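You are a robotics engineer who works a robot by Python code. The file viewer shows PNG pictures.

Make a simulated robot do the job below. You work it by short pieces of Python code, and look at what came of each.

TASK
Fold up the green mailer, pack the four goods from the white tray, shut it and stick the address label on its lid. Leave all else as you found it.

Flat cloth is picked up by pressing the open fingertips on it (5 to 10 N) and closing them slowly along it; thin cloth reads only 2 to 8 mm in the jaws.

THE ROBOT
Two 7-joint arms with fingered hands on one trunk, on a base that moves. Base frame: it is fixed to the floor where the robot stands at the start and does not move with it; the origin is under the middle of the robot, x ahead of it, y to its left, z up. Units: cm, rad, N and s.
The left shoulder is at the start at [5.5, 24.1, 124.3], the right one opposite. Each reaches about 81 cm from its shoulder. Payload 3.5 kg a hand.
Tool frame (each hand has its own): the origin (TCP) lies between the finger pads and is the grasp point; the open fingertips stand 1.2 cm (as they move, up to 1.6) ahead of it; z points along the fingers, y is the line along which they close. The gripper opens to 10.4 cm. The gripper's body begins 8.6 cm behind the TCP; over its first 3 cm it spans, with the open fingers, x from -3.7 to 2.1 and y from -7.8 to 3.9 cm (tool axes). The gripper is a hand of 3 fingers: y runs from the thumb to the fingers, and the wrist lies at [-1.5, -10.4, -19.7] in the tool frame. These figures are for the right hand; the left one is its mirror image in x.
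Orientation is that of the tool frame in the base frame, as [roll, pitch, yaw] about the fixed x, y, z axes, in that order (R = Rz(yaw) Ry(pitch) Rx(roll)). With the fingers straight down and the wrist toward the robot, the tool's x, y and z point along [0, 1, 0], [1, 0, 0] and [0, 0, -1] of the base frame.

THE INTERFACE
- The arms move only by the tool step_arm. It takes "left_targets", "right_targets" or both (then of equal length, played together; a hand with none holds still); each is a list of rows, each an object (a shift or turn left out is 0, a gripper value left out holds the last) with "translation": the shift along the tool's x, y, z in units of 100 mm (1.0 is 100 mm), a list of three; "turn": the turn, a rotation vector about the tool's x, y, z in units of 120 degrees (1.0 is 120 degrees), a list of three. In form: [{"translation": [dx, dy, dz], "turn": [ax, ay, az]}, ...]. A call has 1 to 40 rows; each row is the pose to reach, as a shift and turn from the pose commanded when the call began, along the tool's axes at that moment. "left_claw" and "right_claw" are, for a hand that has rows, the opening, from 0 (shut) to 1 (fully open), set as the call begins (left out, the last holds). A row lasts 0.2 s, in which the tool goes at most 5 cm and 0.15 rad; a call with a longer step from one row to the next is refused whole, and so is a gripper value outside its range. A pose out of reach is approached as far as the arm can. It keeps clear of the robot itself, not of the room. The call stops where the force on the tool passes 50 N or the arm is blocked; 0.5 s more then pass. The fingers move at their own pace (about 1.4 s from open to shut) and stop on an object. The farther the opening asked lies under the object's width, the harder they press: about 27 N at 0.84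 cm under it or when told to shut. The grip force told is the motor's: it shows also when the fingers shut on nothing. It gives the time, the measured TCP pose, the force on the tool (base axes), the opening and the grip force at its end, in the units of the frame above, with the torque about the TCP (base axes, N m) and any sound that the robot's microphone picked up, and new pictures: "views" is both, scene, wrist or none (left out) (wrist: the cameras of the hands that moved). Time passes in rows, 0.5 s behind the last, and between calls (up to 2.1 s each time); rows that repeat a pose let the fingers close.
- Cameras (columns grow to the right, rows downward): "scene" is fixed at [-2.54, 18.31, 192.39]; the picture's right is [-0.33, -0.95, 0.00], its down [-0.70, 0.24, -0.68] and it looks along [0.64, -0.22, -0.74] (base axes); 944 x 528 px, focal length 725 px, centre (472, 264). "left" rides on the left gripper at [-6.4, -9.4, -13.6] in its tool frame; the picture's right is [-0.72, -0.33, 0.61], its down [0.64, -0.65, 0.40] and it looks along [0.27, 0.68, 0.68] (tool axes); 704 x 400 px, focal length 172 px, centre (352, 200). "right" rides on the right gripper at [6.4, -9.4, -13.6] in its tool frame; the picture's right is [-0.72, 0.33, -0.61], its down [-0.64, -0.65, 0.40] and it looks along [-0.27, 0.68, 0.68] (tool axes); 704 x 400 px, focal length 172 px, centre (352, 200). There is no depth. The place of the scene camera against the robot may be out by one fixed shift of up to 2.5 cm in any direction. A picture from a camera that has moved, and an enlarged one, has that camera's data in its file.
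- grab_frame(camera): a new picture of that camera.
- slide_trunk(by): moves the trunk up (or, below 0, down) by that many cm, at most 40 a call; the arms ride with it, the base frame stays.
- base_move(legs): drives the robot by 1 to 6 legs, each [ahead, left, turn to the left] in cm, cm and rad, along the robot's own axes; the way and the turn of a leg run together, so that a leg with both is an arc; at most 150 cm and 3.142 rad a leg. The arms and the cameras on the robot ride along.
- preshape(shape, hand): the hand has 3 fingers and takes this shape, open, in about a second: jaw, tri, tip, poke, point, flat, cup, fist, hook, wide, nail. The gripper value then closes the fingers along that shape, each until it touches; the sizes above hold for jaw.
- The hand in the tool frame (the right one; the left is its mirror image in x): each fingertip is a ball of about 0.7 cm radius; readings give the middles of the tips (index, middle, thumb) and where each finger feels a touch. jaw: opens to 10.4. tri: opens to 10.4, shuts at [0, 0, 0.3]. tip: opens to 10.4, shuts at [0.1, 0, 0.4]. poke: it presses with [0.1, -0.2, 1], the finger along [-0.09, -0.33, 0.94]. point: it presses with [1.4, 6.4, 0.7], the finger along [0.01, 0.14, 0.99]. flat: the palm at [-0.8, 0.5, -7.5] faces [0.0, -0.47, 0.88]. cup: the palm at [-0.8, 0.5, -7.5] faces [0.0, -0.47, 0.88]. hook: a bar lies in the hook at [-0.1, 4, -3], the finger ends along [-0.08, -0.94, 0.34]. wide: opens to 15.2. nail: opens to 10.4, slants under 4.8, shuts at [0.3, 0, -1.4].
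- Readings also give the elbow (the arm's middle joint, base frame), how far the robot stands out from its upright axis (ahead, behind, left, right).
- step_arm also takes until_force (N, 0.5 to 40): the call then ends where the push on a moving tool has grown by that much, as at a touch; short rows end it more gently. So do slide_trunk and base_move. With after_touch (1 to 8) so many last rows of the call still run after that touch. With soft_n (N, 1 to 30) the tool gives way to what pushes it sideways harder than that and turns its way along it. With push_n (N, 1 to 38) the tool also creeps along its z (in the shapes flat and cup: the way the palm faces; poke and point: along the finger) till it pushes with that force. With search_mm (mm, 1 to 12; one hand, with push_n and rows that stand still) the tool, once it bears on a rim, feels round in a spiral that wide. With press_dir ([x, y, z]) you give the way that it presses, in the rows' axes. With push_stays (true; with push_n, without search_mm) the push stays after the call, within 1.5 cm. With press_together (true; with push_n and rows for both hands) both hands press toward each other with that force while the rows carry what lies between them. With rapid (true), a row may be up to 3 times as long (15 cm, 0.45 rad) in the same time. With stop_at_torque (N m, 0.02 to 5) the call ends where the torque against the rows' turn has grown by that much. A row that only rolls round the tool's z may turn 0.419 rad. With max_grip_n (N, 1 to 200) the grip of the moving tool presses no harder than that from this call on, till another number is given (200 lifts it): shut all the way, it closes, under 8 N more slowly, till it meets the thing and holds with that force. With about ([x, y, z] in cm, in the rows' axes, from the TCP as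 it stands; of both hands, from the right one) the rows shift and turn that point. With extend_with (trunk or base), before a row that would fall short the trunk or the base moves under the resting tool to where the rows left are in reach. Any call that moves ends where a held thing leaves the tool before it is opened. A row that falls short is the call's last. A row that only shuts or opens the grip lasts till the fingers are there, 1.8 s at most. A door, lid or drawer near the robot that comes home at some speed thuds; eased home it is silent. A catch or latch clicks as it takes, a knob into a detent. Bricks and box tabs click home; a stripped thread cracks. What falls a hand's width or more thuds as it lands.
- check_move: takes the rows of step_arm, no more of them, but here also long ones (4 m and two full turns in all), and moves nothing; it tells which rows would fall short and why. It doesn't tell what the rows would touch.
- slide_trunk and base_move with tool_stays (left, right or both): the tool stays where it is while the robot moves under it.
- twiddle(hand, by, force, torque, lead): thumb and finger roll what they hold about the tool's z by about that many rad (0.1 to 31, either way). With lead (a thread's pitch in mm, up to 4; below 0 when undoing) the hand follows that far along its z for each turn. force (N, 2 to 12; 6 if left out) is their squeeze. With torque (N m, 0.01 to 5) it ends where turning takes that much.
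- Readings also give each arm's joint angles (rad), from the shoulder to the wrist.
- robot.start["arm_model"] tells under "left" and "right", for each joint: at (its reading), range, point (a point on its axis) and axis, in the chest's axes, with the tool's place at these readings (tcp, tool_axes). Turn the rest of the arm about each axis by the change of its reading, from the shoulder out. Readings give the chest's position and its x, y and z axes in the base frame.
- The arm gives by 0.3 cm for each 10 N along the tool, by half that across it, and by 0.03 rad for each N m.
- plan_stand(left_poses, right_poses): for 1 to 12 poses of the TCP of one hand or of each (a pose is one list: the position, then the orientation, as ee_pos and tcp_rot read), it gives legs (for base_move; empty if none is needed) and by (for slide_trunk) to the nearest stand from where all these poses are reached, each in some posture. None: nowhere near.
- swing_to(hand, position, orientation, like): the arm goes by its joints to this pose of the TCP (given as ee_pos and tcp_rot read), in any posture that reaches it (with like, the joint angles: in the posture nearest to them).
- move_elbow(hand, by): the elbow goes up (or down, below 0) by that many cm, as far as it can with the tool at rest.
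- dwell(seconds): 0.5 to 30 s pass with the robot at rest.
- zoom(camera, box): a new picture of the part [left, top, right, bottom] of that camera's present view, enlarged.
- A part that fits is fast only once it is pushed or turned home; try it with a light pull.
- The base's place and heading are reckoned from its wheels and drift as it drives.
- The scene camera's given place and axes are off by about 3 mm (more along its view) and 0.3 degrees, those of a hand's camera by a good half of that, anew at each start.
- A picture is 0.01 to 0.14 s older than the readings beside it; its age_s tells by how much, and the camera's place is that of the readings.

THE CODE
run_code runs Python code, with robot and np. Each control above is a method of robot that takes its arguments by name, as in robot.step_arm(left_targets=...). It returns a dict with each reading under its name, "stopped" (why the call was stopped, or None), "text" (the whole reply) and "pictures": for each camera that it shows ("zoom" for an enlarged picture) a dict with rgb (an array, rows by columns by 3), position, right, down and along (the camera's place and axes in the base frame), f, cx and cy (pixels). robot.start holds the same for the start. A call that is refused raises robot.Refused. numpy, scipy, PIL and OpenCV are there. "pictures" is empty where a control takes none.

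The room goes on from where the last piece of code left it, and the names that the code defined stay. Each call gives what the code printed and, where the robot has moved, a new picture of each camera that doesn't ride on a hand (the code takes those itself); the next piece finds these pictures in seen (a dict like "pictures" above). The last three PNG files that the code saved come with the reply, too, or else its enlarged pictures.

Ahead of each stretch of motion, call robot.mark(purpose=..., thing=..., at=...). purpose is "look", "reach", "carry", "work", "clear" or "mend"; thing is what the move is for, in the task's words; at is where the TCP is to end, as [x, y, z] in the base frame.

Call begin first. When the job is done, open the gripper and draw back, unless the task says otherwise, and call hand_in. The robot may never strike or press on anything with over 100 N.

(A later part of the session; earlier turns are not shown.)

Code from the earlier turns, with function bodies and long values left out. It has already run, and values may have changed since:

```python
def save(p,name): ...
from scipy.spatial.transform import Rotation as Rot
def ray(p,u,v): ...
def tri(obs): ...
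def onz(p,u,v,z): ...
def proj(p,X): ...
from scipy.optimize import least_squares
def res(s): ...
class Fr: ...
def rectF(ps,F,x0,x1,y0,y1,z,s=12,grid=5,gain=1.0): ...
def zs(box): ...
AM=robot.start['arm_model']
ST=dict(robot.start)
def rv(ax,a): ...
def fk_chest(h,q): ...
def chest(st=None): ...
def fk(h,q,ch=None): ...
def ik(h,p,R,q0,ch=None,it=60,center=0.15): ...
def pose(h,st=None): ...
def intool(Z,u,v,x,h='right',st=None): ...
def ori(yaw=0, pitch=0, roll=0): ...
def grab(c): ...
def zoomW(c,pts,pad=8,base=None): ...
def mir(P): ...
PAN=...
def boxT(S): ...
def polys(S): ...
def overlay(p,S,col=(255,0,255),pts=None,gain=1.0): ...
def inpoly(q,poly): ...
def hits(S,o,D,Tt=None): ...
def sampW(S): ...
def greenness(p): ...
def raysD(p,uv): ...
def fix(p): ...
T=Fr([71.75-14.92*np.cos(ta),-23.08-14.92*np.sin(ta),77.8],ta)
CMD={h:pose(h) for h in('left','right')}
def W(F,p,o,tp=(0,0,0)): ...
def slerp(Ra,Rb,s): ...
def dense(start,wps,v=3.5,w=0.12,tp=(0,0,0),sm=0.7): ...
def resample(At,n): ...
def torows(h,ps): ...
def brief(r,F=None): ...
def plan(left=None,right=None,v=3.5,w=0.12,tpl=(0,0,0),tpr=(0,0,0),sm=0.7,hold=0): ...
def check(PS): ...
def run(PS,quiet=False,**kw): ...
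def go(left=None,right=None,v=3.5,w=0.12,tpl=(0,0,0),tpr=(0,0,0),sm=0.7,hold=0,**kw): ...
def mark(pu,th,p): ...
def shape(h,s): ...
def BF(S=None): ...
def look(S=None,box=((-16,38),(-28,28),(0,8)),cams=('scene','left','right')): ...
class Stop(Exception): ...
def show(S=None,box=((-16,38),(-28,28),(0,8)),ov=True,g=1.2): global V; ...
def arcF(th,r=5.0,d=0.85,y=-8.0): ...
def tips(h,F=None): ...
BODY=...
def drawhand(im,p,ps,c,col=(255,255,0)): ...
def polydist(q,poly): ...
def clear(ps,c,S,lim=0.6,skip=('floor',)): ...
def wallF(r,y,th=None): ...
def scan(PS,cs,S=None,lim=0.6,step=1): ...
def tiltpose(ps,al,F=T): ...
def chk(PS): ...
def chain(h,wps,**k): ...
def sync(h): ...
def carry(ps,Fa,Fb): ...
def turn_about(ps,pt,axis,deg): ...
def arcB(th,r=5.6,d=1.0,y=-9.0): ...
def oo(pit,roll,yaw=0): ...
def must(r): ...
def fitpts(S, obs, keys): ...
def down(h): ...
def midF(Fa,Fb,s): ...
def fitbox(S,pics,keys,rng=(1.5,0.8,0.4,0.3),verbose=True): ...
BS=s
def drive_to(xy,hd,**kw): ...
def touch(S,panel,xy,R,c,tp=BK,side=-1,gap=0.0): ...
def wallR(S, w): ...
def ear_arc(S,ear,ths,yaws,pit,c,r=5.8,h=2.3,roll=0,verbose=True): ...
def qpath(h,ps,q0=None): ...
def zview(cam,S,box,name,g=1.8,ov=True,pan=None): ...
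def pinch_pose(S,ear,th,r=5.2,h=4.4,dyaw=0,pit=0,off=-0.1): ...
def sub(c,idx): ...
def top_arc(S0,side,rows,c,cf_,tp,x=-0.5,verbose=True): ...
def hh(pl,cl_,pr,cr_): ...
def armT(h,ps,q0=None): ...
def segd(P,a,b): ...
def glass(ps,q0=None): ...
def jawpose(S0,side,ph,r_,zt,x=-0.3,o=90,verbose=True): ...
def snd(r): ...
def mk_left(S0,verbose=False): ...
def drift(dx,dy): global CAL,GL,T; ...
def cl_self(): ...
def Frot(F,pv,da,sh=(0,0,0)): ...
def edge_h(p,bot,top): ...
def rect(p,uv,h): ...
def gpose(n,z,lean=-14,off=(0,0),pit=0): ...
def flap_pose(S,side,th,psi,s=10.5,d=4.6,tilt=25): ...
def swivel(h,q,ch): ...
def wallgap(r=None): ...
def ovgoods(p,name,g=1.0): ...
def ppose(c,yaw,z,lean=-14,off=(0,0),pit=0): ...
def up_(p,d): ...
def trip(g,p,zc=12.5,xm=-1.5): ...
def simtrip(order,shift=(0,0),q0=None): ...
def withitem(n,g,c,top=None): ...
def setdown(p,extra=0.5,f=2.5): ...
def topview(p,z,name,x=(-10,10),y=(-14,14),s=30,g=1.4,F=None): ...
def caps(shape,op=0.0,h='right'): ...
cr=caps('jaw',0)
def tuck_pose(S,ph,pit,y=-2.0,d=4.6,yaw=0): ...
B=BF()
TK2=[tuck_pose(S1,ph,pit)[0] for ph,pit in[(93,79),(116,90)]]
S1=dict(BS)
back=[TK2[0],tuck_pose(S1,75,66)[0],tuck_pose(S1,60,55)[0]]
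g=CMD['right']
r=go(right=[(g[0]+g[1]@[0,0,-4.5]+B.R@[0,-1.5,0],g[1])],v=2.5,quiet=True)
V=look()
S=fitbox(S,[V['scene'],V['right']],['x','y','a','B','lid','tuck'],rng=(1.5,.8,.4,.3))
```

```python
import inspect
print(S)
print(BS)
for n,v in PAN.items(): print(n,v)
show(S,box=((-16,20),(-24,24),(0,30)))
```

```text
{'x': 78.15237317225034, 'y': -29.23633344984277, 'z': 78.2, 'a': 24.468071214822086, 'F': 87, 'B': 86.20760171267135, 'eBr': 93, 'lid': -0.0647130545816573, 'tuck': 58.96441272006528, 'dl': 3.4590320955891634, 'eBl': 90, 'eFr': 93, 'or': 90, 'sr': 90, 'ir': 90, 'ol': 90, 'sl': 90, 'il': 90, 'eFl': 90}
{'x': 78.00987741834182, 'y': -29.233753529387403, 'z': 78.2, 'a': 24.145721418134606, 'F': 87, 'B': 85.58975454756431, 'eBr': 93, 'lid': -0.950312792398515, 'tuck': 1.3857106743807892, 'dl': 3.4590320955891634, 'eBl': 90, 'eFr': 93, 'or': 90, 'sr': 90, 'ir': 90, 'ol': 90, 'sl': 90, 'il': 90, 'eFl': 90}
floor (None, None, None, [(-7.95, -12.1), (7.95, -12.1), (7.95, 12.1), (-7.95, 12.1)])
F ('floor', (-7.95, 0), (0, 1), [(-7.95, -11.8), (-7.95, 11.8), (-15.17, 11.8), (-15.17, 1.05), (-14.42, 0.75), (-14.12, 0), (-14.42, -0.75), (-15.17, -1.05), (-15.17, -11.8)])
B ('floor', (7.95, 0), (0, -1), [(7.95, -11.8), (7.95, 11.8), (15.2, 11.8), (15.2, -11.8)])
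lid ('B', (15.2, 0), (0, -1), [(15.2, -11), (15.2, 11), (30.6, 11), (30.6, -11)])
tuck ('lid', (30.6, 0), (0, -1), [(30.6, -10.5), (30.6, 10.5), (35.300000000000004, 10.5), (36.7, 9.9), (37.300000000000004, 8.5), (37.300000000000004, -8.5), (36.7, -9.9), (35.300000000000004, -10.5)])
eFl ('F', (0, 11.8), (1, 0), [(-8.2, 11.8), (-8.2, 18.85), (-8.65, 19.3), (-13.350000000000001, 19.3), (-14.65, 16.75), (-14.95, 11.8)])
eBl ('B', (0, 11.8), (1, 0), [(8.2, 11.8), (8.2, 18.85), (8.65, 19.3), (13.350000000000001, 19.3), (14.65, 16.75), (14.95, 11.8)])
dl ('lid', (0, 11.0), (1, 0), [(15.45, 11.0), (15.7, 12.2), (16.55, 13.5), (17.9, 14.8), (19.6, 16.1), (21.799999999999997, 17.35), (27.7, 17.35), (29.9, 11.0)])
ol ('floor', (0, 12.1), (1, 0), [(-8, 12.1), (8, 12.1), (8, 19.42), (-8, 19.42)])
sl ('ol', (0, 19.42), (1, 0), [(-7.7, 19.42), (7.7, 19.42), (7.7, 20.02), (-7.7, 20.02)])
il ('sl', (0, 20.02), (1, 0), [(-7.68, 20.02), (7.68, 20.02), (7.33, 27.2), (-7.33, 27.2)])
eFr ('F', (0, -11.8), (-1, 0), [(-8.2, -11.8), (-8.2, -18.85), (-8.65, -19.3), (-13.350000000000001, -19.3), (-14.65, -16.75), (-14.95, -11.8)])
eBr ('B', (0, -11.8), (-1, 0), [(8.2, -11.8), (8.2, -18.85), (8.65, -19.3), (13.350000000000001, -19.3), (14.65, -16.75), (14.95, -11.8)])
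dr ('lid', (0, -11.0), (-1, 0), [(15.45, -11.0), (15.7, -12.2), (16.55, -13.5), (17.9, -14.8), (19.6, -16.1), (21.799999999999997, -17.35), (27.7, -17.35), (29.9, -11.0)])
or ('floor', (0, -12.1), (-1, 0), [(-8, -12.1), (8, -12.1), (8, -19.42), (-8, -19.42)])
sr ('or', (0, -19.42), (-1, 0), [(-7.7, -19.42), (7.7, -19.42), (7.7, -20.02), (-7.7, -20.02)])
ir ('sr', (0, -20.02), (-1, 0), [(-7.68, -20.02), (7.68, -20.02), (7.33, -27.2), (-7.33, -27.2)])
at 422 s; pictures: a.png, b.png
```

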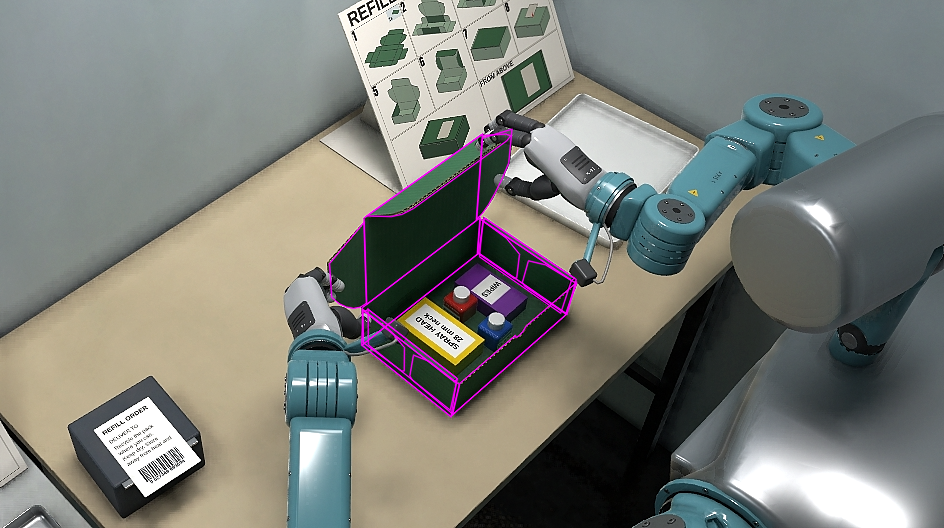

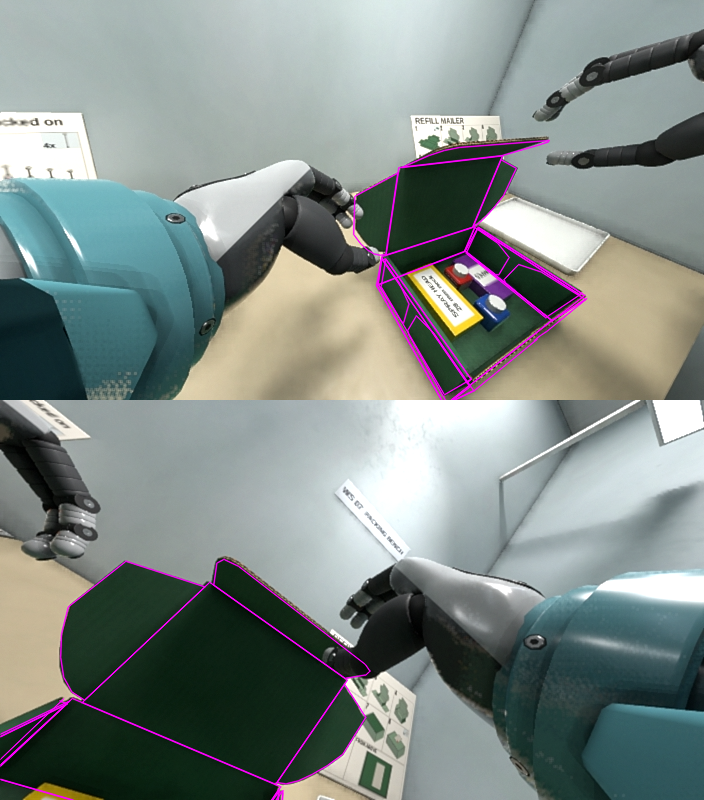

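```python
V=look(S,box=((-16,20),(-24,24),(0,30)))
for cams in (['scene'],['left'],['right'],['scene','left','right']):
    S2=fitbox(S,[V[c] for c in cams],['x','y','a','B','lid','tuck','dl','dr'])
S=S2;BS=dict(S);B=BF()
print(T.l([S['x'],S['y'],78.07]))
for h in('left','right'):
    p,R=pose(h);print(h,B.l(p),(B.R.T@R).round(2).T.tolist(),ST[h+'_joint angles'],ST[h+'_opening'])
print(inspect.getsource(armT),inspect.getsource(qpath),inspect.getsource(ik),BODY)
```

```text
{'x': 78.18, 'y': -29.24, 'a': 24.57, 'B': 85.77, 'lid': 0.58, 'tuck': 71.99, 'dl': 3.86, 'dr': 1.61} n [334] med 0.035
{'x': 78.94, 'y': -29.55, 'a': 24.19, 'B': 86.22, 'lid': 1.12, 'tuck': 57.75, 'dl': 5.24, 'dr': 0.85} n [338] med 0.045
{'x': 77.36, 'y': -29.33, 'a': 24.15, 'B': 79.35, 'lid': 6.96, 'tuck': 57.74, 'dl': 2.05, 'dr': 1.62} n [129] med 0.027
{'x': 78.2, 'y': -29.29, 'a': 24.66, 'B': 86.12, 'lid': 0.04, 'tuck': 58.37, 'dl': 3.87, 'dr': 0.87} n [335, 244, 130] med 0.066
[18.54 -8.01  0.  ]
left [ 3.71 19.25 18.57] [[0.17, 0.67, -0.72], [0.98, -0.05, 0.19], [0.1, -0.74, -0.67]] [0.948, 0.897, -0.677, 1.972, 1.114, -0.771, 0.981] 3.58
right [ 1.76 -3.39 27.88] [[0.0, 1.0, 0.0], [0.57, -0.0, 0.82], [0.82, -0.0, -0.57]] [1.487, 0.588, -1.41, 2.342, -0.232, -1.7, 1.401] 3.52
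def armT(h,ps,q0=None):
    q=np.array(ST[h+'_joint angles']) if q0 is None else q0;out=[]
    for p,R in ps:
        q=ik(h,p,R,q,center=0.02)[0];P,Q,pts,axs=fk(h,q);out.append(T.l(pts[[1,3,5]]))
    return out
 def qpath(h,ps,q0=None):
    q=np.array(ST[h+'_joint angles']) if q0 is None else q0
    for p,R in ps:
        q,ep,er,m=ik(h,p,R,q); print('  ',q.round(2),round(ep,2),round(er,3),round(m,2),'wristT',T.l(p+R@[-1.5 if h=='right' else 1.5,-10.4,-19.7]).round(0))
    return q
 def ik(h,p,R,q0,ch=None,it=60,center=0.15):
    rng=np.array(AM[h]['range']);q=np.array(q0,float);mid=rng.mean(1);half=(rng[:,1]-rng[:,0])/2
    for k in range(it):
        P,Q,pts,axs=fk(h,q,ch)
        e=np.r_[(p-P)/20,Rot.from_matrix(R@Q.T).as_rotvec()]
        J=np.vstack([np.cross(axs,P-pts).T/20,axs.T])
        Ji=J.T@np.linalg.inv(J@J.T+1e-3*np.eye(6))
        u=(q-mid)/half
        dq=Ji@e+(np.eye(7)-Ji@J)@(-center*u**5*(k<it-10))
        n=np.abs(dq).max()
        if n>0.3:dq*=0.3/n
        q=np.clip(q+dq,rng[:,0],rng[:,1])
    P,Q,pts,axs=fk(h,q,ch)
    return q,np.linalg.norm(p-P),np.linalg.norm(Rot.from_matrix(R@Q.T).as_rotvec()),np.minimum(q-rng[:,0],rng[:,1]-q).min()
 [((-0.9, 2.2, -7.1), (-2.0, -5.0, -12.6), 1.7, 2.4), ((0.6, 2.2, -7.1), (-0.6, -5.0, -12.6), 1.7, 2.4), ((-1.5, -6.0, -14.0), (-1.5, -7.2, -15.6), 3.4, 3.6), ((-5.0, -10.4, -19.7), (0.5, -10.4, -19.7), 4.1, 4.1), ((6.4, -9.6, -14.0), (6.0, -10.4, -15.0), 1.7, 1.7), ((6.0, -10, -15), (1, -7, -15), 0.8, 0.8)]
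at 422 s; pictures: 1179_zoom.png
```

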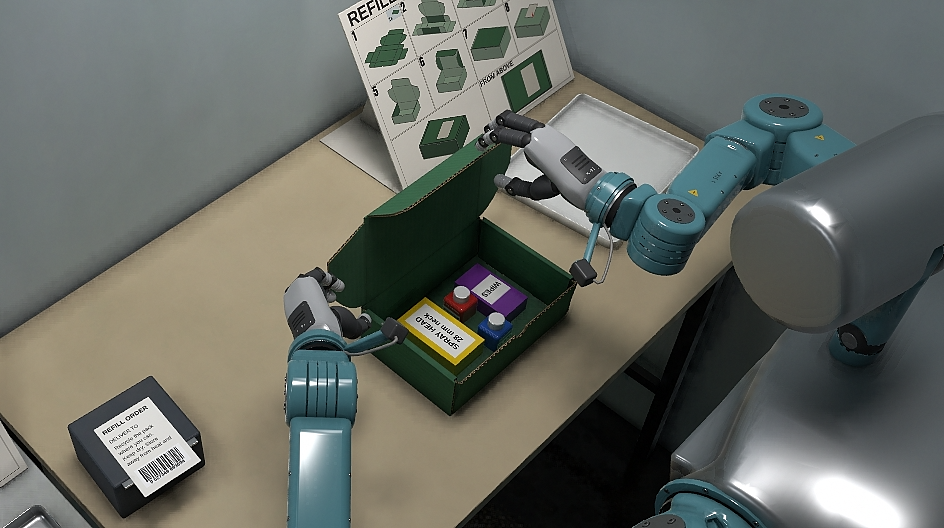

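```python
def fp(S,side,th,psi,tilt,lam=0,s=11,d=4.4,twist=0):
    sy=1 if side=='l' else -1;S2=dict(S);S2['dl']=S2['dr']=th
    if lam: S2['lid']=lam+90-S['B']
    Rp,t=boxT(S2)['d'+side]
    p=Rp@np.array([15.2+s,sy*(11+d),0])+t
    R=BF(S).R@ori(sy*psi,0,-sy*(90-tilt))@Rot.from_euler('z',sy*twist,degrees=True).as_matrix()
    return (p-R@[0,0,0.35],R),S2
def back(ps,d): return (ps[0]-ps[1][:,2]*d,ps[1])
cl=caps('jaw',0.3,'left');cr=caps('jaw',0.3,'right')
for tilt in(25,15):
  seq=[(3,18,tilt,0),(30,30,tilt,0),(60,47,tilt,0),(93,68,tilt,0),(93,68,tilt-3,25),(93,68,tilt-6,40),(93,68,tilt-8,52)]
  L=[];Rr=[]
  for th,psi,ti,lam in seq:
    a,S2=fp(S,'l',th,psi,ti,lam);b,_=fp(S,'r',th,psi,ti,lam);L.append(a);Rr.append(b)
    print(th,psi,ti,lam,B.l(a[0]).round(1),clear(a,cl,S2,1.5),'hh',hh(a,cl,b,cr))
  for h,ps in(('left',L),('right',Rr)):
    ps=[back(ps[0],5)]+ps
    qpath(h,ps);print([a[1].round(0).tolist() for a in armT(h,ps)])
    print(chk(chain(h,ps)))
  print(glass(L))
```

```text
3 18 25 0 [ 8.8 15.7 18.5] {'dl': (-0.0, 9)} hh 28.7
30 30 25 0 [ 6.8 15.1 18.6] {'dl': (-0.0, 7)} hh 27.2
60 47 25 0 [ 5.1 13.4 18.7] {'dl': (-0.1, 7)} hh 23.0
93 68 25 0 [ 4.5 10.9 18.8] {'dl': (-0.2, 7)} hh 7.4
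93 68 22 25 [-0.5 10.9 15.6] {'dl': (-0.2, 7)} hh 7.8
93 68 19 40 [-2.3 10.9 13.1] {'dl': (-0.2, 7)} hh 8.1
93 68 17 52 [-3.2 10.9 10.8] {'tuck': (0.6, 10), 'dl': (-0.2, 7), 'ol': (1.4, 9), 'sl': (1.3, 9), 'il': (1.3, 9)} hh 8.3
   [ 0.81  0.74 -0.49  1.97  0.8  -0.83  1.5 ] 0.0 0.0 0.54 wristT [10. 26. 28.]
   [ 0.81  0.56 -0.52  1.9   0.66 -0.86  1.48] 0.0 0.0 0.61 wristT [12. 22. 25.]
   [ 0.66  0.38 -0.43  2.09  0.26 -1.11  1.64] 0.0 0.0 0.43 wristT [ 7. 18. 26.]
   [ 0.58  0.1  -0.51  2.17 -0.28 -1.35  1.76] 0.0 0.0 0.35 wristT [ 3. 10. 26.]
   [ 0.6  -0.16 -0.69  1.99 -0.85 -1.56  1.98] 0.0 0.0 0.24 wristT [ 2.  0. 26.]
   [ 0.37 -0.13 -0.76  2.1  -1.   -1.45  2.06] 0.0 0.0 0.27 wristT [-3.  0. 22.]
   [ 0.25 -0.1  -0.78  2.1  -1.1  -1.34  2.18] 0.0 0.0 0.31 wristT [-5.  0. 18.]
   [ 0.17 -0.07 -0.79  2.06 -1.17 -1.25  2.3 ] 0.0 0.0 0.33 wristT [-7.  0. 15.]
[[-10.0, 42.0, 17.0], [-9.0, 38.0, 15.0], [-10.0, 35.0, 11.0], [-11.0, 27.0, 8.0], [-11.0, 17.0, 8.0], [-17.0, 18.0, 5.0], [-21.0, 19.0, 4.0], [-24.0, 20.0, 4.0]]
every row is in reach
   [ 1.31  1.23 -1.2   1.78  1.59 -0.31  1.11] 0.0 0.0 0.73 wristT [ 11. -42.  28.]
   [ 1.22  1.1  -1.13  1.77  1.21 -0.34  1.42] 0.0 0.0 0.74 wristT [ 12. -38.  25.]
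   [ 0.76  0.96 -0.58  2.03  0.6  -0.71  1.84] 0.0 0.0 0.49 wristT [  7. -34.  26.]
   [ 0.53  0.49 -0.3   2.23  0.12 -1.21  1.8 ] 0.0 0.0 0.28 wristT [  3. -26.  26.]
   [ 0.5   0.03 -0.4   2.21 -0.56 -1.44  1.79] 0.0 0.0 0.3 wristT [  2. -16.  26.]
   [ 0.25  0.04 -0.43  2.34 -0.68 -1.3   1.86] 0.0 0.0 0.17 wristT [ -3. -16.  22.]
   [ 0.1   0.06 -0.43  2.34 -0.76 -1.13  1.98] 0.0 0.0 0.17 wristT [ -5. -17.  18.]
   [-0.    0.05 -0.41  2.3  -0.84 -0.99  2.08] 0.0 0.0 0.21 wristT [ -6. -17.  15.]
[[-15.0, -54.0, 30.0], [-12.0, -52.0, 29.0], [-14.0, -52.0, 24.0], [-13.0, -48.0, 18.0], [-9.0, -38.0, 12.0], [-16.0, -37.0, 8.0], [-22.0, -36.0, 6.0], [-26.0, -34.0, 5.0]]
every row is in reach
[np.float64(15.6), np.float64(18.5), np.float64(24.2), np.float64(32.2), np.float64(35.7), np.float64(37.5), np.float64(38.7)]
3 18 15 0 [ 8.8 15.7 18.4] {'dl': (0.0, 9)} hh 28.7
30 30 15 0 [ 6.8 15.1 18.6] {'dl': (-0.0, 7)} hh 27.2
60 47 15 0 [ 5.1 13.4 18.7] {'dl': (-0.1, 7)} hh 23.6
93 68 15 0 [ 4.5 10.9 18.7] {'dl': (-0.2, 7)} hh 8.5
93 68 12 25 [-0.5 10.9 15.5] {'dl': (-0.2, 7)} hh 8.7
93 68 9 40 [-2.3 10.9 13. ] {'dl': (-0.2, 7)} hh 8.8
93 68 7 52 [-3.3 10.9 10.7] {'dl': (-0.1, 7), 'ol': (1.4, 9), 'sl': (1.3, 9), 'il': (1.3, 9)} hh 8.9
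   [ 0.67  0.71 -0.42  1.94  0.85 -0.62  1.45] 0.0 0.0 0.57 wristT [10. 28. 23.]
   [ 0.69  0.51 -0.43  1.87  0.71 -0.68  1.42] 0.0 0.0 0.64 wristT [11. 23. 22.]
   [ 0.52  0.29 -0.33  2.07  0.25 -0.89  1.59] 0.0 0.0 0.44 wristT [ 7. 19. 22.]
   [ 0.45  0.08 -0.46  2.16 -0.36 -1.08  1.84] 0.0 0.0 0.35 wristT [ 2. 11. 22.]
   [ 0.52 -0.11 -0.71  1.99 -0.94 -1.38  2.17] 0.0 0.0 0.29 wristT [ 1.  0. 22.]
   [ 0.3  -0.09 -0.77  2.07 -1.12 -1.27  2.28] 0.0 0.0 0.32 wristT [-4.  1. 18.]
   [ 0.19 -0.06 -0.78  2.04 -1.24 -1.18  2.43] 0.0 0.0 0.34 wristT [-6.  1. 15.]
   [ 0.13 -0.03 -0.78  1.99 -1.33 -1.12  2.58] 0.0 0.0 0.37 wristT [-7.  1. 12.]
[[-13.0, 42.0, 15.0], [-11.0, 37.0, 12.0], [-13.0, 32.0, 8.0], [-16.0, 23.0, 5.0], [-16.0, 15.0, 6.0], [-22.0, 17.0, 4.0], [-24.0, 19.0, 4.0], [-26.0, 20.0, 4.0]]
every row is in reach
   [ 1.74  1.24 -1.87  1.73  0.79  0.16  2.1 ] 0.0 0.0 0.7 wristT [ 10. -44.  23.]
   [ 1.37  1.13 -1.44  1.73  1.15 -0.01  1.62] 0.0 0.0 0.78 wristT [ 12. -39.  22.]
   [ 0.54  0.81 -0.34  2.    0.62 -0.58  1.71] 0.0 0.0 0.52 wristT [  7. -35.  22.]
   [ 0.38  0.32 -0.15  2.21  0.08 -0.97  1.69] 0.0 0.0 0.3 wristT [  2. -27.  22.]
   [ 0.39  0.04 -0.39  2.21 -0.64 -1.2   1.95] 0.0 0.0 0.31 wristT [  1. -17.  22.]
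   [ 0.14  0.04 -0.4   2.3  -0.78 -1.03  2.06] 0.0 0.0 0.21 wristT [ -4. -17.  18.]
   [-0.01  0.01 -0.38  2.28 -0.9  -0.84  2.18] 0.0 0.0 0.24 wristT [ -6. -17.  15.]
   [-0.1  -0.04 -0.33  2.22 -1.02 -0.68  2.3 ] 0.0 0.0 0.29 wristT [ -7. -17.  12.]
[[-14.0, -54.0, 32.0], [-12.0, -52.0, 28.0], [-17.0, -50.0, 18.0], [-18.0, -42.0, 10.0], [-17.0, -30.0, 5.0], [-24.0, -30.0, 4.0], [-29.0, -29.0, 4.0], [-32.0, -28.0, 4.0]]
every row is in reach
[np.float64(16.5), np.float64(22.2), np.float64(31.0), np.float64(37.2), np.float64(38.7), np.float64(39.3), np.float64(39.8)]
at 422 s; pictures: scene
```

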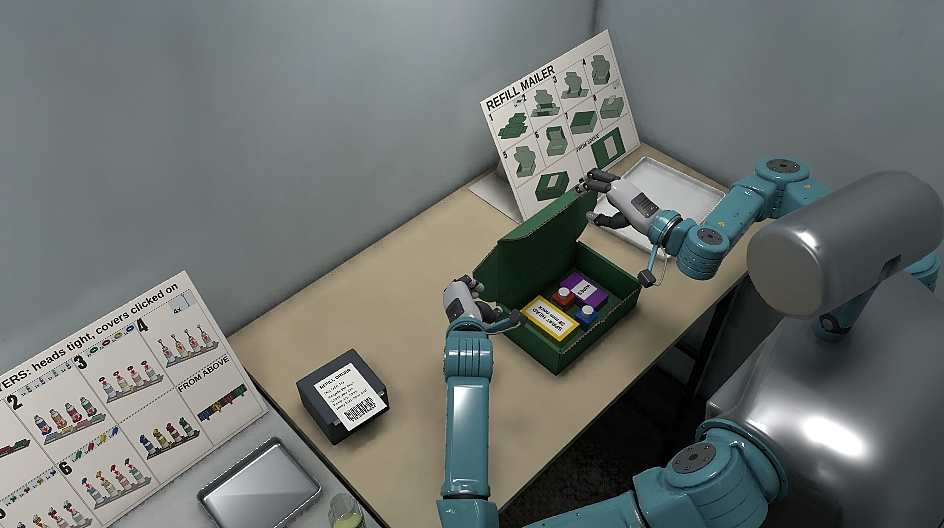

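```python
def fp(S,side,th,m,tilt,lam=None,s=11,d=4.4):
    """m: hand yaw lead (deg) over the flap"""
    sy=1 if side=='l' else -1;S2=dict(S);S2['dl']=S2['dr']=th
    if lam is not None: S2['lid']=lam+S['B']-90
    Rp,t=boxT(S2)['d'+side]
    p=Rp@np.array([15.2+s,sy*(11+d),0])+t
    l=S2['lid']+S['B']-90
    a=np.array([0,-sy*1.0,0])*np.cos(np.radians(tilt+max(l,0)*0-l))+np.array([-1.0,0,0])*np.sin(np.radians(tilt-l))
    z=Rp@a;y=-Rp[:,2];R=np.c_[np.cross(y,z),y,z]
    return p,R,S2
for lid in(0,20): 
    S2={**S,'lid':lid};print(lid,B.l(polys(S2)['lid']).round(2).tolist())
def fp(S,side,th,m,tilt,lam=None,s=11,d=4.4):
    sy=1 if side=='l' else -1;S2=dict(S);S2['dl']=S2['dr']=th
    if lam is not None: S2['lid']=lam+90-S['B']
    l=S2['lid']+S['B']-90
    Rp,t=boxT(S2)['d'+side]
    p=Rp@np.array([15.2+s,sy*(11+d),0])+t
    be=np.radians(tilt+l*np.sin(np.radians(th)))
    z=Rp@np.array([-np.sin(be),-sy*np.cos(be),0]);y=-Rp[:,2];R=np.c_[np.cross(y,z),y,z]
    R=R@Rot.from_euler('x',-m,degrees=True).as_matrix()
    return (p-R@[0,0,0.35],R),S2
seq=[(3,18,25,None),(30,2,25,None),(60,-12,25,None),(95,-24,25,0),(95,-24,22,25),(95,-24,19,40),(95,-24,16,50)]
L=[];Rr=[]
for q in seq:
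    a,S2=fp(S,'l',*q);b,_=fp(S,'r',*q);L.append(a);Rr.append(b)
    print(q,B.l(a[0]).round(1),(B.R.T@a[1])[:,2].round(2),(B.R.T@b[1])[:,2].round(2),clear(a,cl,S2,1.5),'hh',hh(a,cl,b,cr))
print(chk(chain('left',[back(L[0],5)]+L)),chk(chain('right',[back(Rr[0],5)]+Rr)))
V=look(S,box=((-9,9),(-13,13),(0,8)))
topview(V['scene'],4.0,'a.png',(-12,12),(-15,15),25,2.0,B)
save(np.clip(V['left']['rgb']*2.0,0,255).astype('uint8'),'b.png')
```

```text
0 [[8.44, -11.0, 7.36], [8.44, 11.0, 7.36], [9.48, 11.0, 22.73], [9.48, -11.0, 22.73]]
20 [[8.44, -11.0, 7.36], [8.44, 11.0, 7.36], [4.17, 11.0, 22.16], [4.17, -11.0, 22.16]]
(3, 18, 25, None) [ 8.8 15.7 18.5] [ 0.33 -0.85 -0.42] [ 0.33  0.85 -0.42] {'dl': (0.0, 9)} hh 28.7
(30, 2, 25, None) [ 6.8 15.1 18.6] [ 0.46 -0.78 -0.42] [ 0.46  0.78 -0.42] {'dl': (0.0, 9)} hh 27.2
(60, -12, 25, None) [ 5.1 13.4 18.7] [ 0.66 -0.63 -0.41] [ 0.66  0.63 -0.41] {'dl': (-0.0, 7)} hh 23.5
(95, -24, 25, 0) [ 3.8 10.7 18.5] [ 0.86 -0.33 -0.39] [ 0.86  0.33 -0.39] {'dl': (-0.1, 9)} hh 6.4
(95, -24, 22, 25) [-0.5 10.7 15.6] [ 0.88 -0.35 -0.33] [ 0.88  0.35 -0.33] {'dl': (-0.1, 9)} hh 7.0
(95, -24, 19, 40) [-2.3 10.7 13.1] [ 0.89 -0.36 -0.27] [ 0.89  0.36 -0.27] {'dl': (-0.1, 9)} hh 7.6
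(95, -24, 16, 50) [-3.1 10.7 11.2] [ 0.9  -0.37 -0.22] [ 0.9   0.37 -0.22] {'tuck': (0.9, 10), 'dl': (-0.1, 7)} hh 7.9
every row is in reach every row is in reach
at 422 s; pictures: scene, a.png, b.png
```

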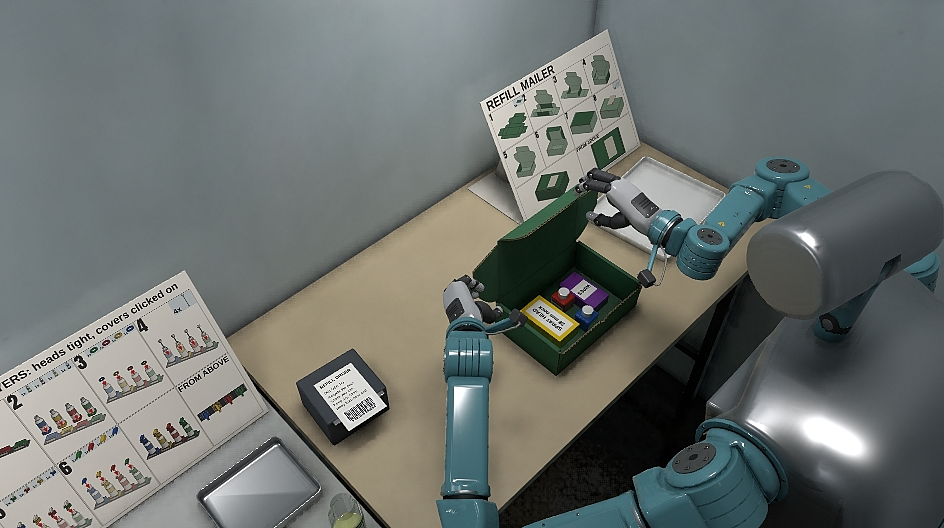

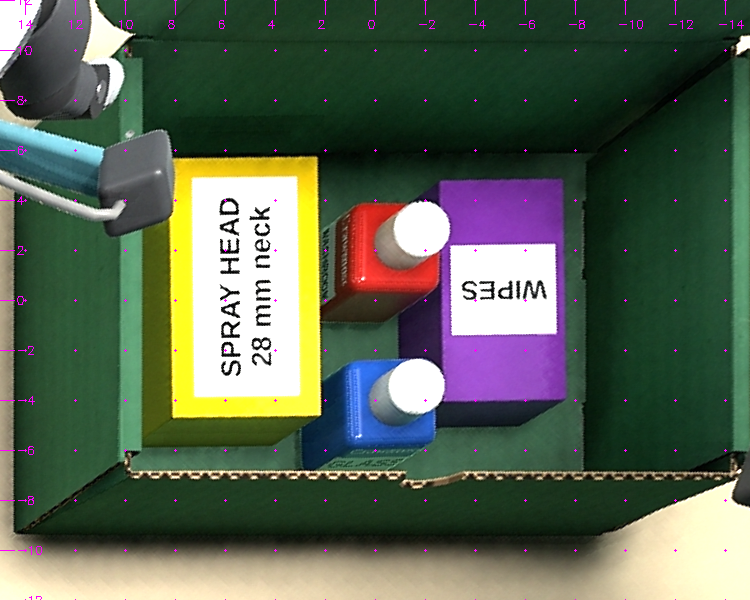

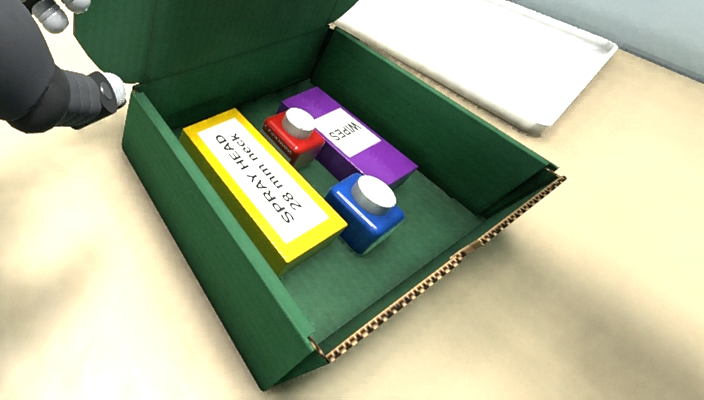

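```python
def Sl(lam,ph=59,S0=None):
    S0=S0 or S;return {**S0,'lid':lam+90-S0['B'],'tuck':ph,'dl':90,'dr':90}
def strad(S2,op,pit,roll,y=-1.0,yaw=0,gap=0.0):
    F=BF(S2);c=caps('jaw',op,'right');R=F.R@ori(yaw,pit,roll);Tt=boxT(S2)
    def ds(p):
        P=c[0]@R.T+p;o=[]
        for n,idx in(('lid',(10,11,12)),('B',(6,7,8,9))):
            k=np.isin(c[2],idx);Q=(P[k]-Tt[n][1])@Tt[n][0]
            if n=='lid': o.append((-Q[:,2]-c[1][k]).min()-0.15)
            else:
                k2=np.isin(c[2][k],(7,9));o.append((-Q[:,2]-c[1][k])[k2].min()-0.15)
        return np.array(o)-[0,gap]
    o=least_squares(lambda v:ds(F.w([v[0],y,v[1]])),[4,10])
    return (F.w([o.x[0],y,o.x[1]]),R),c
for op,pit,roll,yaw in[(9,-32,0,0),(9,-32,20,0),(9,-32,35,0),(8,-35,30,0),(7,-38,30,0),(9,-30,30,15)]:
  print('--',op,pit,roll,yaw)
  ps=[]
  for lam in(52,63,70,90):
    S2=Sl(lam,100);p,c=strad(S2,op,pit,roll,yaw=yaw);ps.append(p)
    tp=np.array([[0.6,op/2+.7,.35],[-1.1,op/2+.7,.4],[0,-op/2-.8,.25]])
    print(lam,B.l(tp@p[1].T+p[0]).round(1).tolist(),clear(p,c,S2,0.5))
  q=qpath('right',ps[:3:2]);print([a[1].round(0).tolist() for a in armT('right',ps)],chk(chain('right',[Rr[3],back(Rr[3],8),up_(ps[0],6)]+ps)))
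```

```text
-- 9 -32 0 0
52 [[9.5, -0.4, 9.1], [9.5, -2.1, 9.0], [0.7, -1.0, 14.7]] {'lid': (0.1, 12)}
63 [[9.4, -0.4, 6.9], [9.3, -2.1, 6.8], [0.5, -1.0, 12.5]] {'B': (0.1, 9), 'lid': (0.1, 12)}
70 [[9.3, -0.4, 5.7], [9.3, -2.1, 5.7], [0.4, -1.0, 11.4]] {'B': (0.1, 9), 'lid': (0.1, 12)}
90 [[9.1, -0.4, 2.7], [9.0, -2.1, 2.7], [0.2, -1.0, 8.4]] {'B': (0.1, 9), 'lid': (0.1, 12)}
   [ 1.74  0.16 -1.48  0.96  1.43 -1.56  0.78] 0.0 0.0 0.45 wristT [ 25. -10.  34.]
   [ 1.71  0.16 -1.54  0.97  1.44 -1.49  0.79] 0.0 0.0 0.52 wristT [ 25. -10.  31.]
[[4.0, -27.0, 30.0], [3.0, -28.0, 30.0], [3.0, -28.0, 30.0], [3.0, -28.0, 29.0]] right hand would fall short: row 17 (row 17: joint 4, 6 at its end (1 is at the shoulder); short by 0.5 cm and 0.0 rad; another posture of the arm rea
-- 9 -32 20 0
52 [[9.5, 0.6, 9.6], [9.5, -1.0, 9.0], [0.7, -1.9, 14.7]] {'lid': (0.1, 12)}
63 [[9.4, 0.6, 7.4], [9.4, -1.0, 6.8], [0.5, -1.9, 12.5]] {'B': (0.1, 7), 'lid': (0.1, 12)}
70 [[9.3, 0.6, 6.2], [9.3, -1.0, 5.6], [0.5, -1.9, 11.3]] {'B': (0.1, 7), 'lid': (0.1, 12)}
90 [[9.1, 0.6, 3.3], [9.1, -1.0, 2.6], [0.3, -1.9, 8.4]] {'B': (0.1, 7), 'lid': (0.1, 12)}
   [ 1.61  0.34 -1.28  1.09  1.53 -1.41  0.71] 0.0 0.0 0.6 wristT [ 26. -18.  33.]
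   [ 1.56  0.35 -1.31  1.09  1.52 -1.34  0.69] 0.0 0.0 0.66 wristT [ 25. -18.  29.]
[[2.0, -33.0, 28.0], [2.0, -33.0, 27.0], [2.0, -33.0, 27.0], [2.0, -33.0, 26.0]] right hand would fall short: row 17 (row 17: joint 4, 6 at its end (1 is at the shoulder); short by 0.5 cm and 0.0 rad; another posture of the arm rea
-- 9 -32 35 0
52 [[9.6, 1.2, 10.3], [9.6, -0.1, 9.3], [0.7, -2.5, 14.6]] {'lid': (0.1, 12)}
63 [[9.4, 1.2, 8.2], [9.4, -0.1, 7.2], [0.6, -2.5, 12.5]] {'B': (0.1, 9), 'lid': (0.1, 12)}
70 [[9.4, 1.2, 7.0], [9.3, -0.1, 6.0], [0.5, -2.5, 11.3]] {'B': (0.1, 7), 'lid': (0.1, 12)}
90 [[9.2, 1.2, 4.1], [9.1, -0.1, 3.1], [0.3, -2.5, 8.4]] {'B': (0.1, 7), 'lid': (0.1, 12)}
   [ 1.48  0.42 -1.12  1.11  1.64 -1.31  0.59] 0.0 0.0 0.69 wristT [ 26. -23.  30.]
   [ 1.41  0.41 -1.11  1.1   1.6  -1.27  0.55] 0.0 0.0 0.73 wristT [ 25. -23.  27.]
[[1.0, -36.0, 27.0], [1.0, -36.0, 26.0], [1.0, -36.0, 25.0], [0.0, -36.0, 24.0]] right hand would fall short: row 17, 18 (row 17: joint 4 at its end (1 is at the shoulder); short by 0.5 cm and 0.017 rad; another posture of the arm 
-- 8 -35 30 0
52 [[9.5, 1.0, 9.3], [9.5, -0.4, 8.4], [1.8, -2.3, 13.8]] {'lid': (0.1, 12)}
63 [[9.4, 1.0, 7.4], [9.4, -0.4, 6.5], [1.7, -2.3, 11.9]] {'B': (0.1, 7), 'lid': (0.1, 12)}
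70 [[9.3, 1.0, 6.4], [9.3, -0.4, 5.5], [1.6, -2.3, 10.9]] {'B': (0.1, 7), 'lid': (0.1, 12)}
90 [[9.2, 1.0, 3.9], [9.1, -0.4, 3.0], [1.4, -2.3, 8.4]] {'B': (0.1, 7), 'lid': (0.1, 12)}
   [ 1.53  0.33 -1.17  0.96  1.63 -1.39  0.54] 0.0 0.0 0.62 wristT [ 27. -21.  30.]
   [ 1.48  0.33 -1.18  0.96  1.61 -1.34  0.51] 0.0 0.0 0.66 wristT [ 27. -21.  27.]
[[2.0, -33.0, 27.0], [2.0, -33.0, 27.0], [2.0, -33.0, 26.0], [1.0, -33.0, 25.0]] right hand would fall short: row 17 (row 17: joint 4 at its end (1 is at the shoulder); short by 0.4 cm and 0.017 rad; another posture of the arm reac
-- 7 -38 30 0
52 [[9.5, 1.0, 8.7], [9.5, -0.5, 7.8], [2.9, -2.2, 13.0]] {'B': (0.2, 9), 'lid': (0.1, 12)}
63 [[9.4, 1.0, 7.1], [9.3, -0.5, 6.2], [2.7, -2.2, 11.4]] {'B': (0.1, 7), 'lid': (0.1, 12)}
70 [[9.3, 1.0, 6.2], [9.3, -0.5, 5.3], [2.7, -2.2, 10.5]] {'B': (0.1, 7), 'lid': (0.1, 12)}
90 [[9.2, 1.0, 4.1], [9.1, -0.5, 3.2], [2.5, -2.2, 8.4]] {'B': (0.1, 7), 'lid': (0.1, 12)}
   [ 1.54  0.25 -1.16  0.79  1.64 -1.44  0.43] 0.0 0.0 0.57 wristT [ 29. -21.  29.]
   [ 1.5   0.25 -1.16  0.77  1.63 -1.4   0.41] 0.0 0.0 0.6 wristT [ 29. -21.  27.]
[[3.0, -31.0, 28.0], [3.0, -31.0, 27.0], [2.0, -31.0, 27.0], [2.0, -31.0, 26.0]] right hand would fall short: row 17, 18 (row 17: joint 4, 6 at its end (1 is at the shoulder); short by 0.5 cm and 0.0 rad; another posture of the arm
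-- 9 -30 30 15
52 [[9.5, 2.0, 9.6], [9.9, 0.6, 8.7], [1.6, -3.4, 13.9]] {'lid': (0.1, 12)}
63 [[9.4, 2.0, 7.7], [9.8, 0.6, 6.8], [1.5, -3.4, 12.0]] {'B': (0.1, 7), 'lid': (0.1, 12)}
70 [[9.3, 2.0, 6.7], [9.7, 0.6, 5.8], [1.4, -3.4, 11.0]] {'B': (0.1, 7), 'lid': (0.1, 12)}
90 [[9.2, 2.0, 4.0], [9.5, 0.6, 3.2], [1.3, -3.4, 8.4]] {'B': (0.1, 7), 'lid': (0.1, 12)}
   [ 1.57  0.27 -1.19  0.84  1.68 -1.42  0.25] 0.0 0.0 0.58 wristT [ 28. -21.  30.]
   [ 1.51  0.27 -1.17  0.83  1.64 -1.39  0.23] 0.0 0.0 0.62 wristT [ 28. -21.  27.]
[[3.0, -32.0, 29.0], [3.0, -32.0, 28.0], [2.0, -32.0, 27.0], [2.0, -31.0, 26.0]] right hand would fall short: row 17, 18 (row 17: joint 4 at its end (1 is at the shoulder); short by 0.6 cm and 0.017 rad; another posture of the arm
at 422 s; pictures: scene
```

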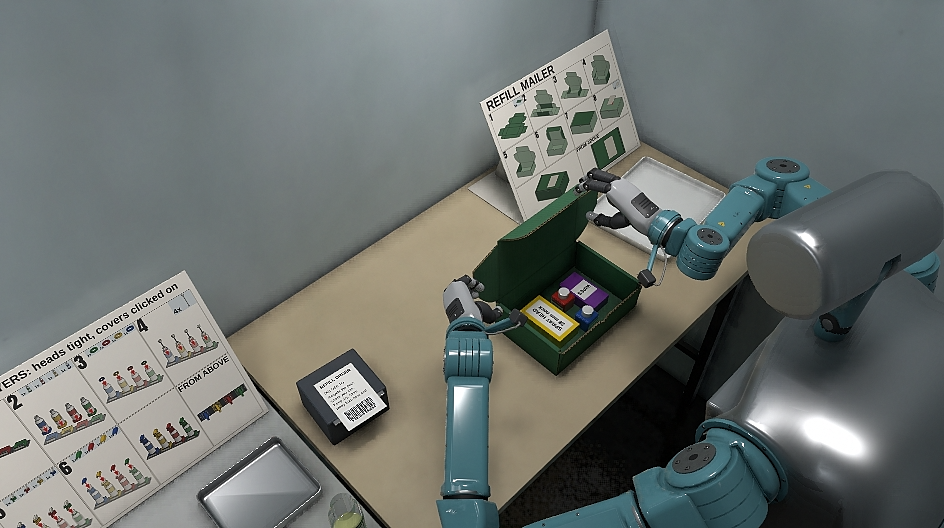

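```python
gL,_=fp(S,'l',S['dl'],16,25);gR,_=fp(S,'r',S['dr'],16,25)
pL=back(gL,4.6);pR=back(gR,4.6)
p0=CMD['right']
mid=(B.w([1.0,-14.5,26.0]),slerp(p0[1],pR[1],0.55)) if True else None
try: mid[1].shape
except Exception as e: print(e)
PS=plan(left=[pL],right=[mid,pR],v=3.5,w=0.13)
co3l=caps('jaw',3.6,'left');co3r=caps('jaw',3.6,'right')
scan(PS,{'left':co3l,'right':co3r},S,1.3);print(len(PS['left']),chk(PS))
print([a[1].round(0).tolist() for a in armT('right',PS['right'])],glass(PS['left']),wallgap())
```

```text
left 3 {'dl': (1.3, 7)}
left 4 {'dl': (1.1, 7)}
left 5 {'dl': (1.1, 7)}
left 6 {'dl': (1.1, 7)}
right 2 {'tuck': (1.2, 9)}
right 3 {'tuck': (1.3, 7)}
12 every row is in reach
[[-2.0, -41.0, 26.0], [-4.0, -44.0, 25.0], [-6.0, -46.0, 25.0], [-9.0, -49.0, 25.0], [-12.0, -51.0, 26.0], [-14.0, -53.0, 27.0], [-16.0, -54.0, 28.0], [-17.0, -54.0, 28.0], [-17.0, -54.0, 28.0], [-16.0, -54.0, 28.0], [-15.0, -53.0, 28.0], [-15.0, -53.0, 27.0]] [np.float64(15.1), np.float64(15.0), np.float64(15.0), np.float64(15.0), np.float64(15.0), np.float64(15.0), np.float64(15.1), np.float64(15.1), np.float64(15.3), np.float64(15.4), np.float64(15.5), np.float64(15.5)] ('elbow T', [-0.7, -40.4, 26.7], 'gap to wall', np.float64(20.0))
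at 422 s; pictures: scene
```

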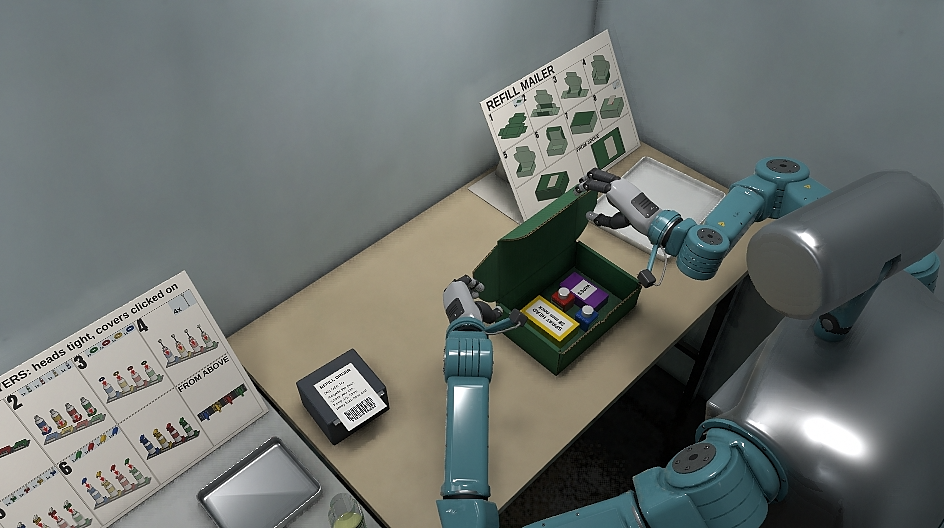

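```python
def pre(side,th,dd=4.3):
    g,_=fp(S,side,th,16,25);a=fp(S,side,th,0,25)[0][1][:,2];return (g[0]-a*dd,g[1]),g
pL,gL=pre('l',S['dl']);pR,gR=pre('r',S['dr'])
mid=(B.w([0.8,-14.5,26.3]),slerp(p0[1],pR[1],0.55))
midL=(B.w([6.2,20.3,19.8]),slerp(CMD['left'][1],pL[1],0.55))
PS=plan(left=[midL,pL],right=[mid,pR],v=3.5,w=0.13)
scan(PS,{'left':co3l,'right':co3r},S,1.2);c=chk(PS);print(c)
if 'every row' in c:
    mark('reach','dust flaps of the mailer lid',gR[0])
    r=must(run(PS));print(wallgap())
    V=look(S,box=((-8,14),(-22,22),(0,28)))
    for cams in (['scene'],['scene','left','right']):
        S2=fitbox(S,[V[c] for c in cams],['x','y','a','B','lid','dl','dr'])
    show(S2,box=((-8,14),(-24,24),(0,28)),g=1.5)
```

```text
every row is in reach
t 424.9 stopped: None
left tcp [27.06 11.68 20.46] err [-0.03  0.07  0.14] rot 0.003 F [ 0.47 -0.65 -0.6 ] open 3.58 grip 0.0 q [0.824, 0.724, -0.52, 1.939, 0.75, -0.785, 1.487]
   tips [[29.59, 11.99, 20.99], [29.42, 12.56, 19.34], [24.72, 10.6, 20.17]]
right tcp [ 27.88 -27.41  20.43] err [0.19 0.16 0.13] rot 0.003 F [-0.66  0.96 -0.2 ] open 3.58 grip 0.0 q [1.375, 1.173, -1.276, 1.682, 1.833, -0.279, 0.808]
   tips [[30.48, -27.52, 20.88], [30.3, -28.14, 19.44], [25.49, -26.46, 20.13]]
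  > left joints allow a turn about the tool's z of: [0.524, -2.443]
  > right joints allow a turn about the tool's z of: [0.0, 0.0]
('elbow T', [-13.5, -52.7, 28.9], 'gap to wall', np.float64(7.2))
{'x': 78.14, 'y': -29.25, 'a': 24.56, 'B': 85.29, 'lid': 1.1, 'dl': 3.64, 'dr': 2.38} n [375] med 0.032
{'x': 78.14, 'y': -29.21, 'a': 24.34, 'B': 84.88, 'lid': 1.66, 'dl': 2.02, 'dr': -0.48} n [374, 190, 237] med 0.076
at 425 s; pictures: scene, a.png, b.png
```

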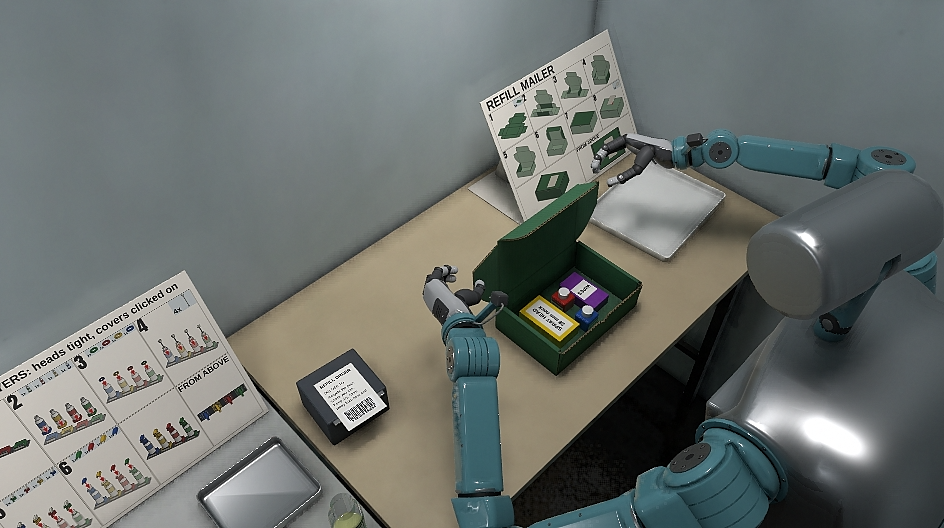

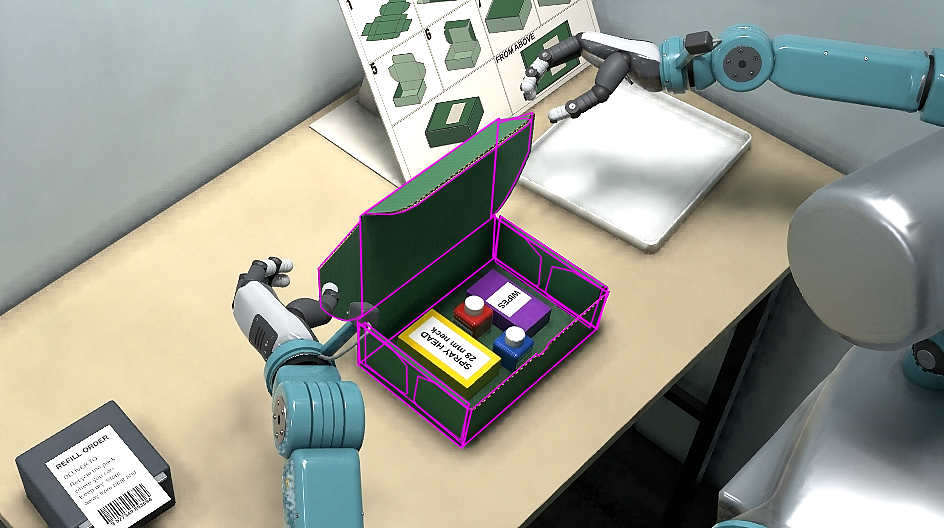

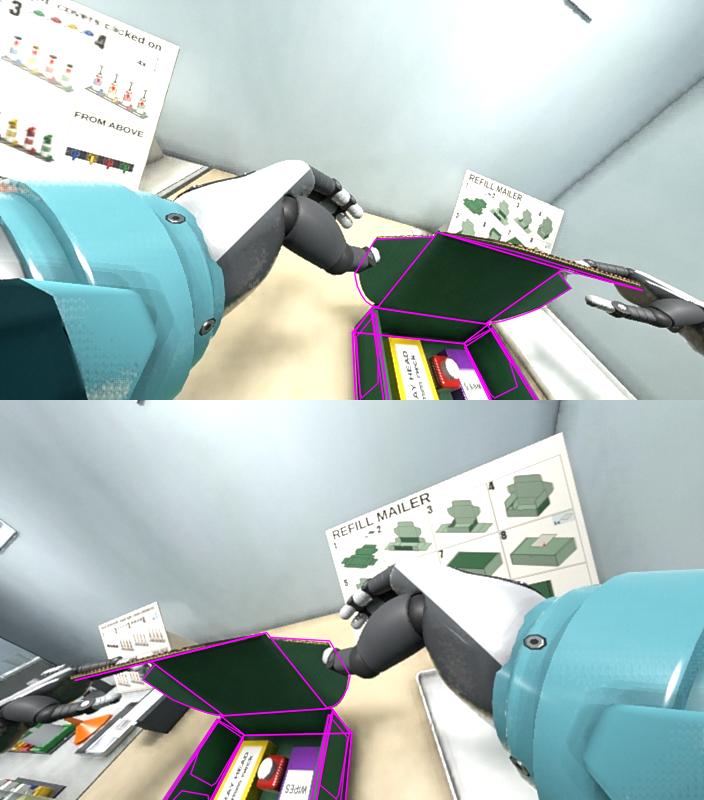

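```python
S={**S2,'B':85.5,'lid':0.9,'dl':3,'dr':1,'a':24.45};BS=dict(S);B=BF()
gL,_=fp(S,'l',S['dl'],16,25);gR,_=fp(S,'r',S['dr'],16,25)
def foldseq(side,th0):
    out=[]
    for u in np.linspace(0,1,15)[1:]:
        th=th0+(95-th0)*u;m=16-40*u
        out.append(fp(S,side,th,m,25)[0])
    return out
def lidseq(side,l0,l1,n):
    return [fp(S,side,95,-24,25-10*max(l,0)/50,l)[0] for l in np.linspace(l0,l1,n+1)[1:]]
l0=S['lid']+S['B']-90
PS={'left':[gL]+foldseq('l',3)+lidseq('l',l0,50,14),'right':[gR]+foldseq('r',1)+lidseq('r',l0,50,14)}
print(robot.check_move(**{h+'_targets':torows(h,ps) for h,ps in PS.items()})['text'])
qpath('right',PS['right'][::2]);print(AM['right']['range'])
```

```text
every row is in reach
left fingertips at the last pose, as now bent (base frame): [[71.1, -18.1, 89.4], [70.9, -18.4, 87.7], [71.4, -23.3, 89.7]]
right fingertips at the last pose, as now bent (base frame): [[82.1, -41.7, 89.3], [81.6, -41.7, 87.7], [78.3, -38.2, 89.6]]
   [ 1.32  1.11 -1.27  1.74  1.33 -0.23  1.28] 0.0 0.0 0.77 wristT [ 12. -39.  25.]
   [ 0.96  1.06 -0.82  1.91  0.8  -0.5   1.73] 0.0 0.0 0.61 wristT [  9. -36.  25.]
   [ 0.7   0.88 -0.47  2.04  0.58 -0.81  1.8 ] 0.0 0.0 0.47 wristT [  7. -33.  26.]
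   [ 0.57  0.61 -0.27  2.15  0.38 -1.1   1.76] 0.0 0.0 0.36 wristT [  5. -30.  26.]
   [ 0.53  0.37 -0.21  2.22  0.14 -1.29  1.73] 0.0 0.0 0.29 wristT [  4. -27.  26.]
   [ 0.51  0.18 -0.23  2.26 -0.12 -1.4   1.74] 0.0 0.0 0.26 wristT [  3. -23.  27.]
   [ 0.51  0.05 -0.3   2.25 -0.37 -1.47  1.8 ] 0.0 0.0 0.27 wristT [  2. -19.  27.]
   [ 0.52 -0.05 -0.38  2.19 -0.59 -1.52  1.9 ] 0.0 0.0 0.32 wristT [  2. -15.  27.]
   [ 0.46 -0.05 -0.39  2.25 -0.62 -1.5   1.92] 0.0 0.0 0.27 wristT [  1. -15.  26.]
   [ 0.38 -0.04 -0.41  2.29 -0.64 -1.45  1.95] 0.0 0.0 0.22 wristT [ -1. -15.  25.]
   [ 0.3  -0.02 -0.42  2.32 -0.67 -1.38  1.99] 0.0 0.0 0.19 wristT [ -2. -16.  23.]
   [ 0.22 -0.01 -0.42  2.34 -0.7  -1.3   2.03] 0.0 0.0 0.18 wristT [ -3. -16.  21.]
   [ 0.14 -0.   -0.42  2.34 -0.73 -1.21  2.08] 0.0 0.0 0.17 wristT [ -5. -16.  20.]
   [ 0.06  0.   -0.41  2.33 -0.77 -1.1   2.14] 0.0 0.0 0.18 wristT [ -6. -16.  18.]
   [-0.01 -0.01 -0.39  2.3  -0.81 -0.98  2.19] 0.0 0.0 0.21 wristT [ -6. -16.  16.]
[[-1.15192, 2.96706], [-0.40143, 2.56563], [-2.56563, 2.56563], [0.03491, 2.51327], [-2.86234, 2.86234], [-2.00713, 2.00713], [-3.00197, 3.00197]]
at 425 s; pictures: scene
```

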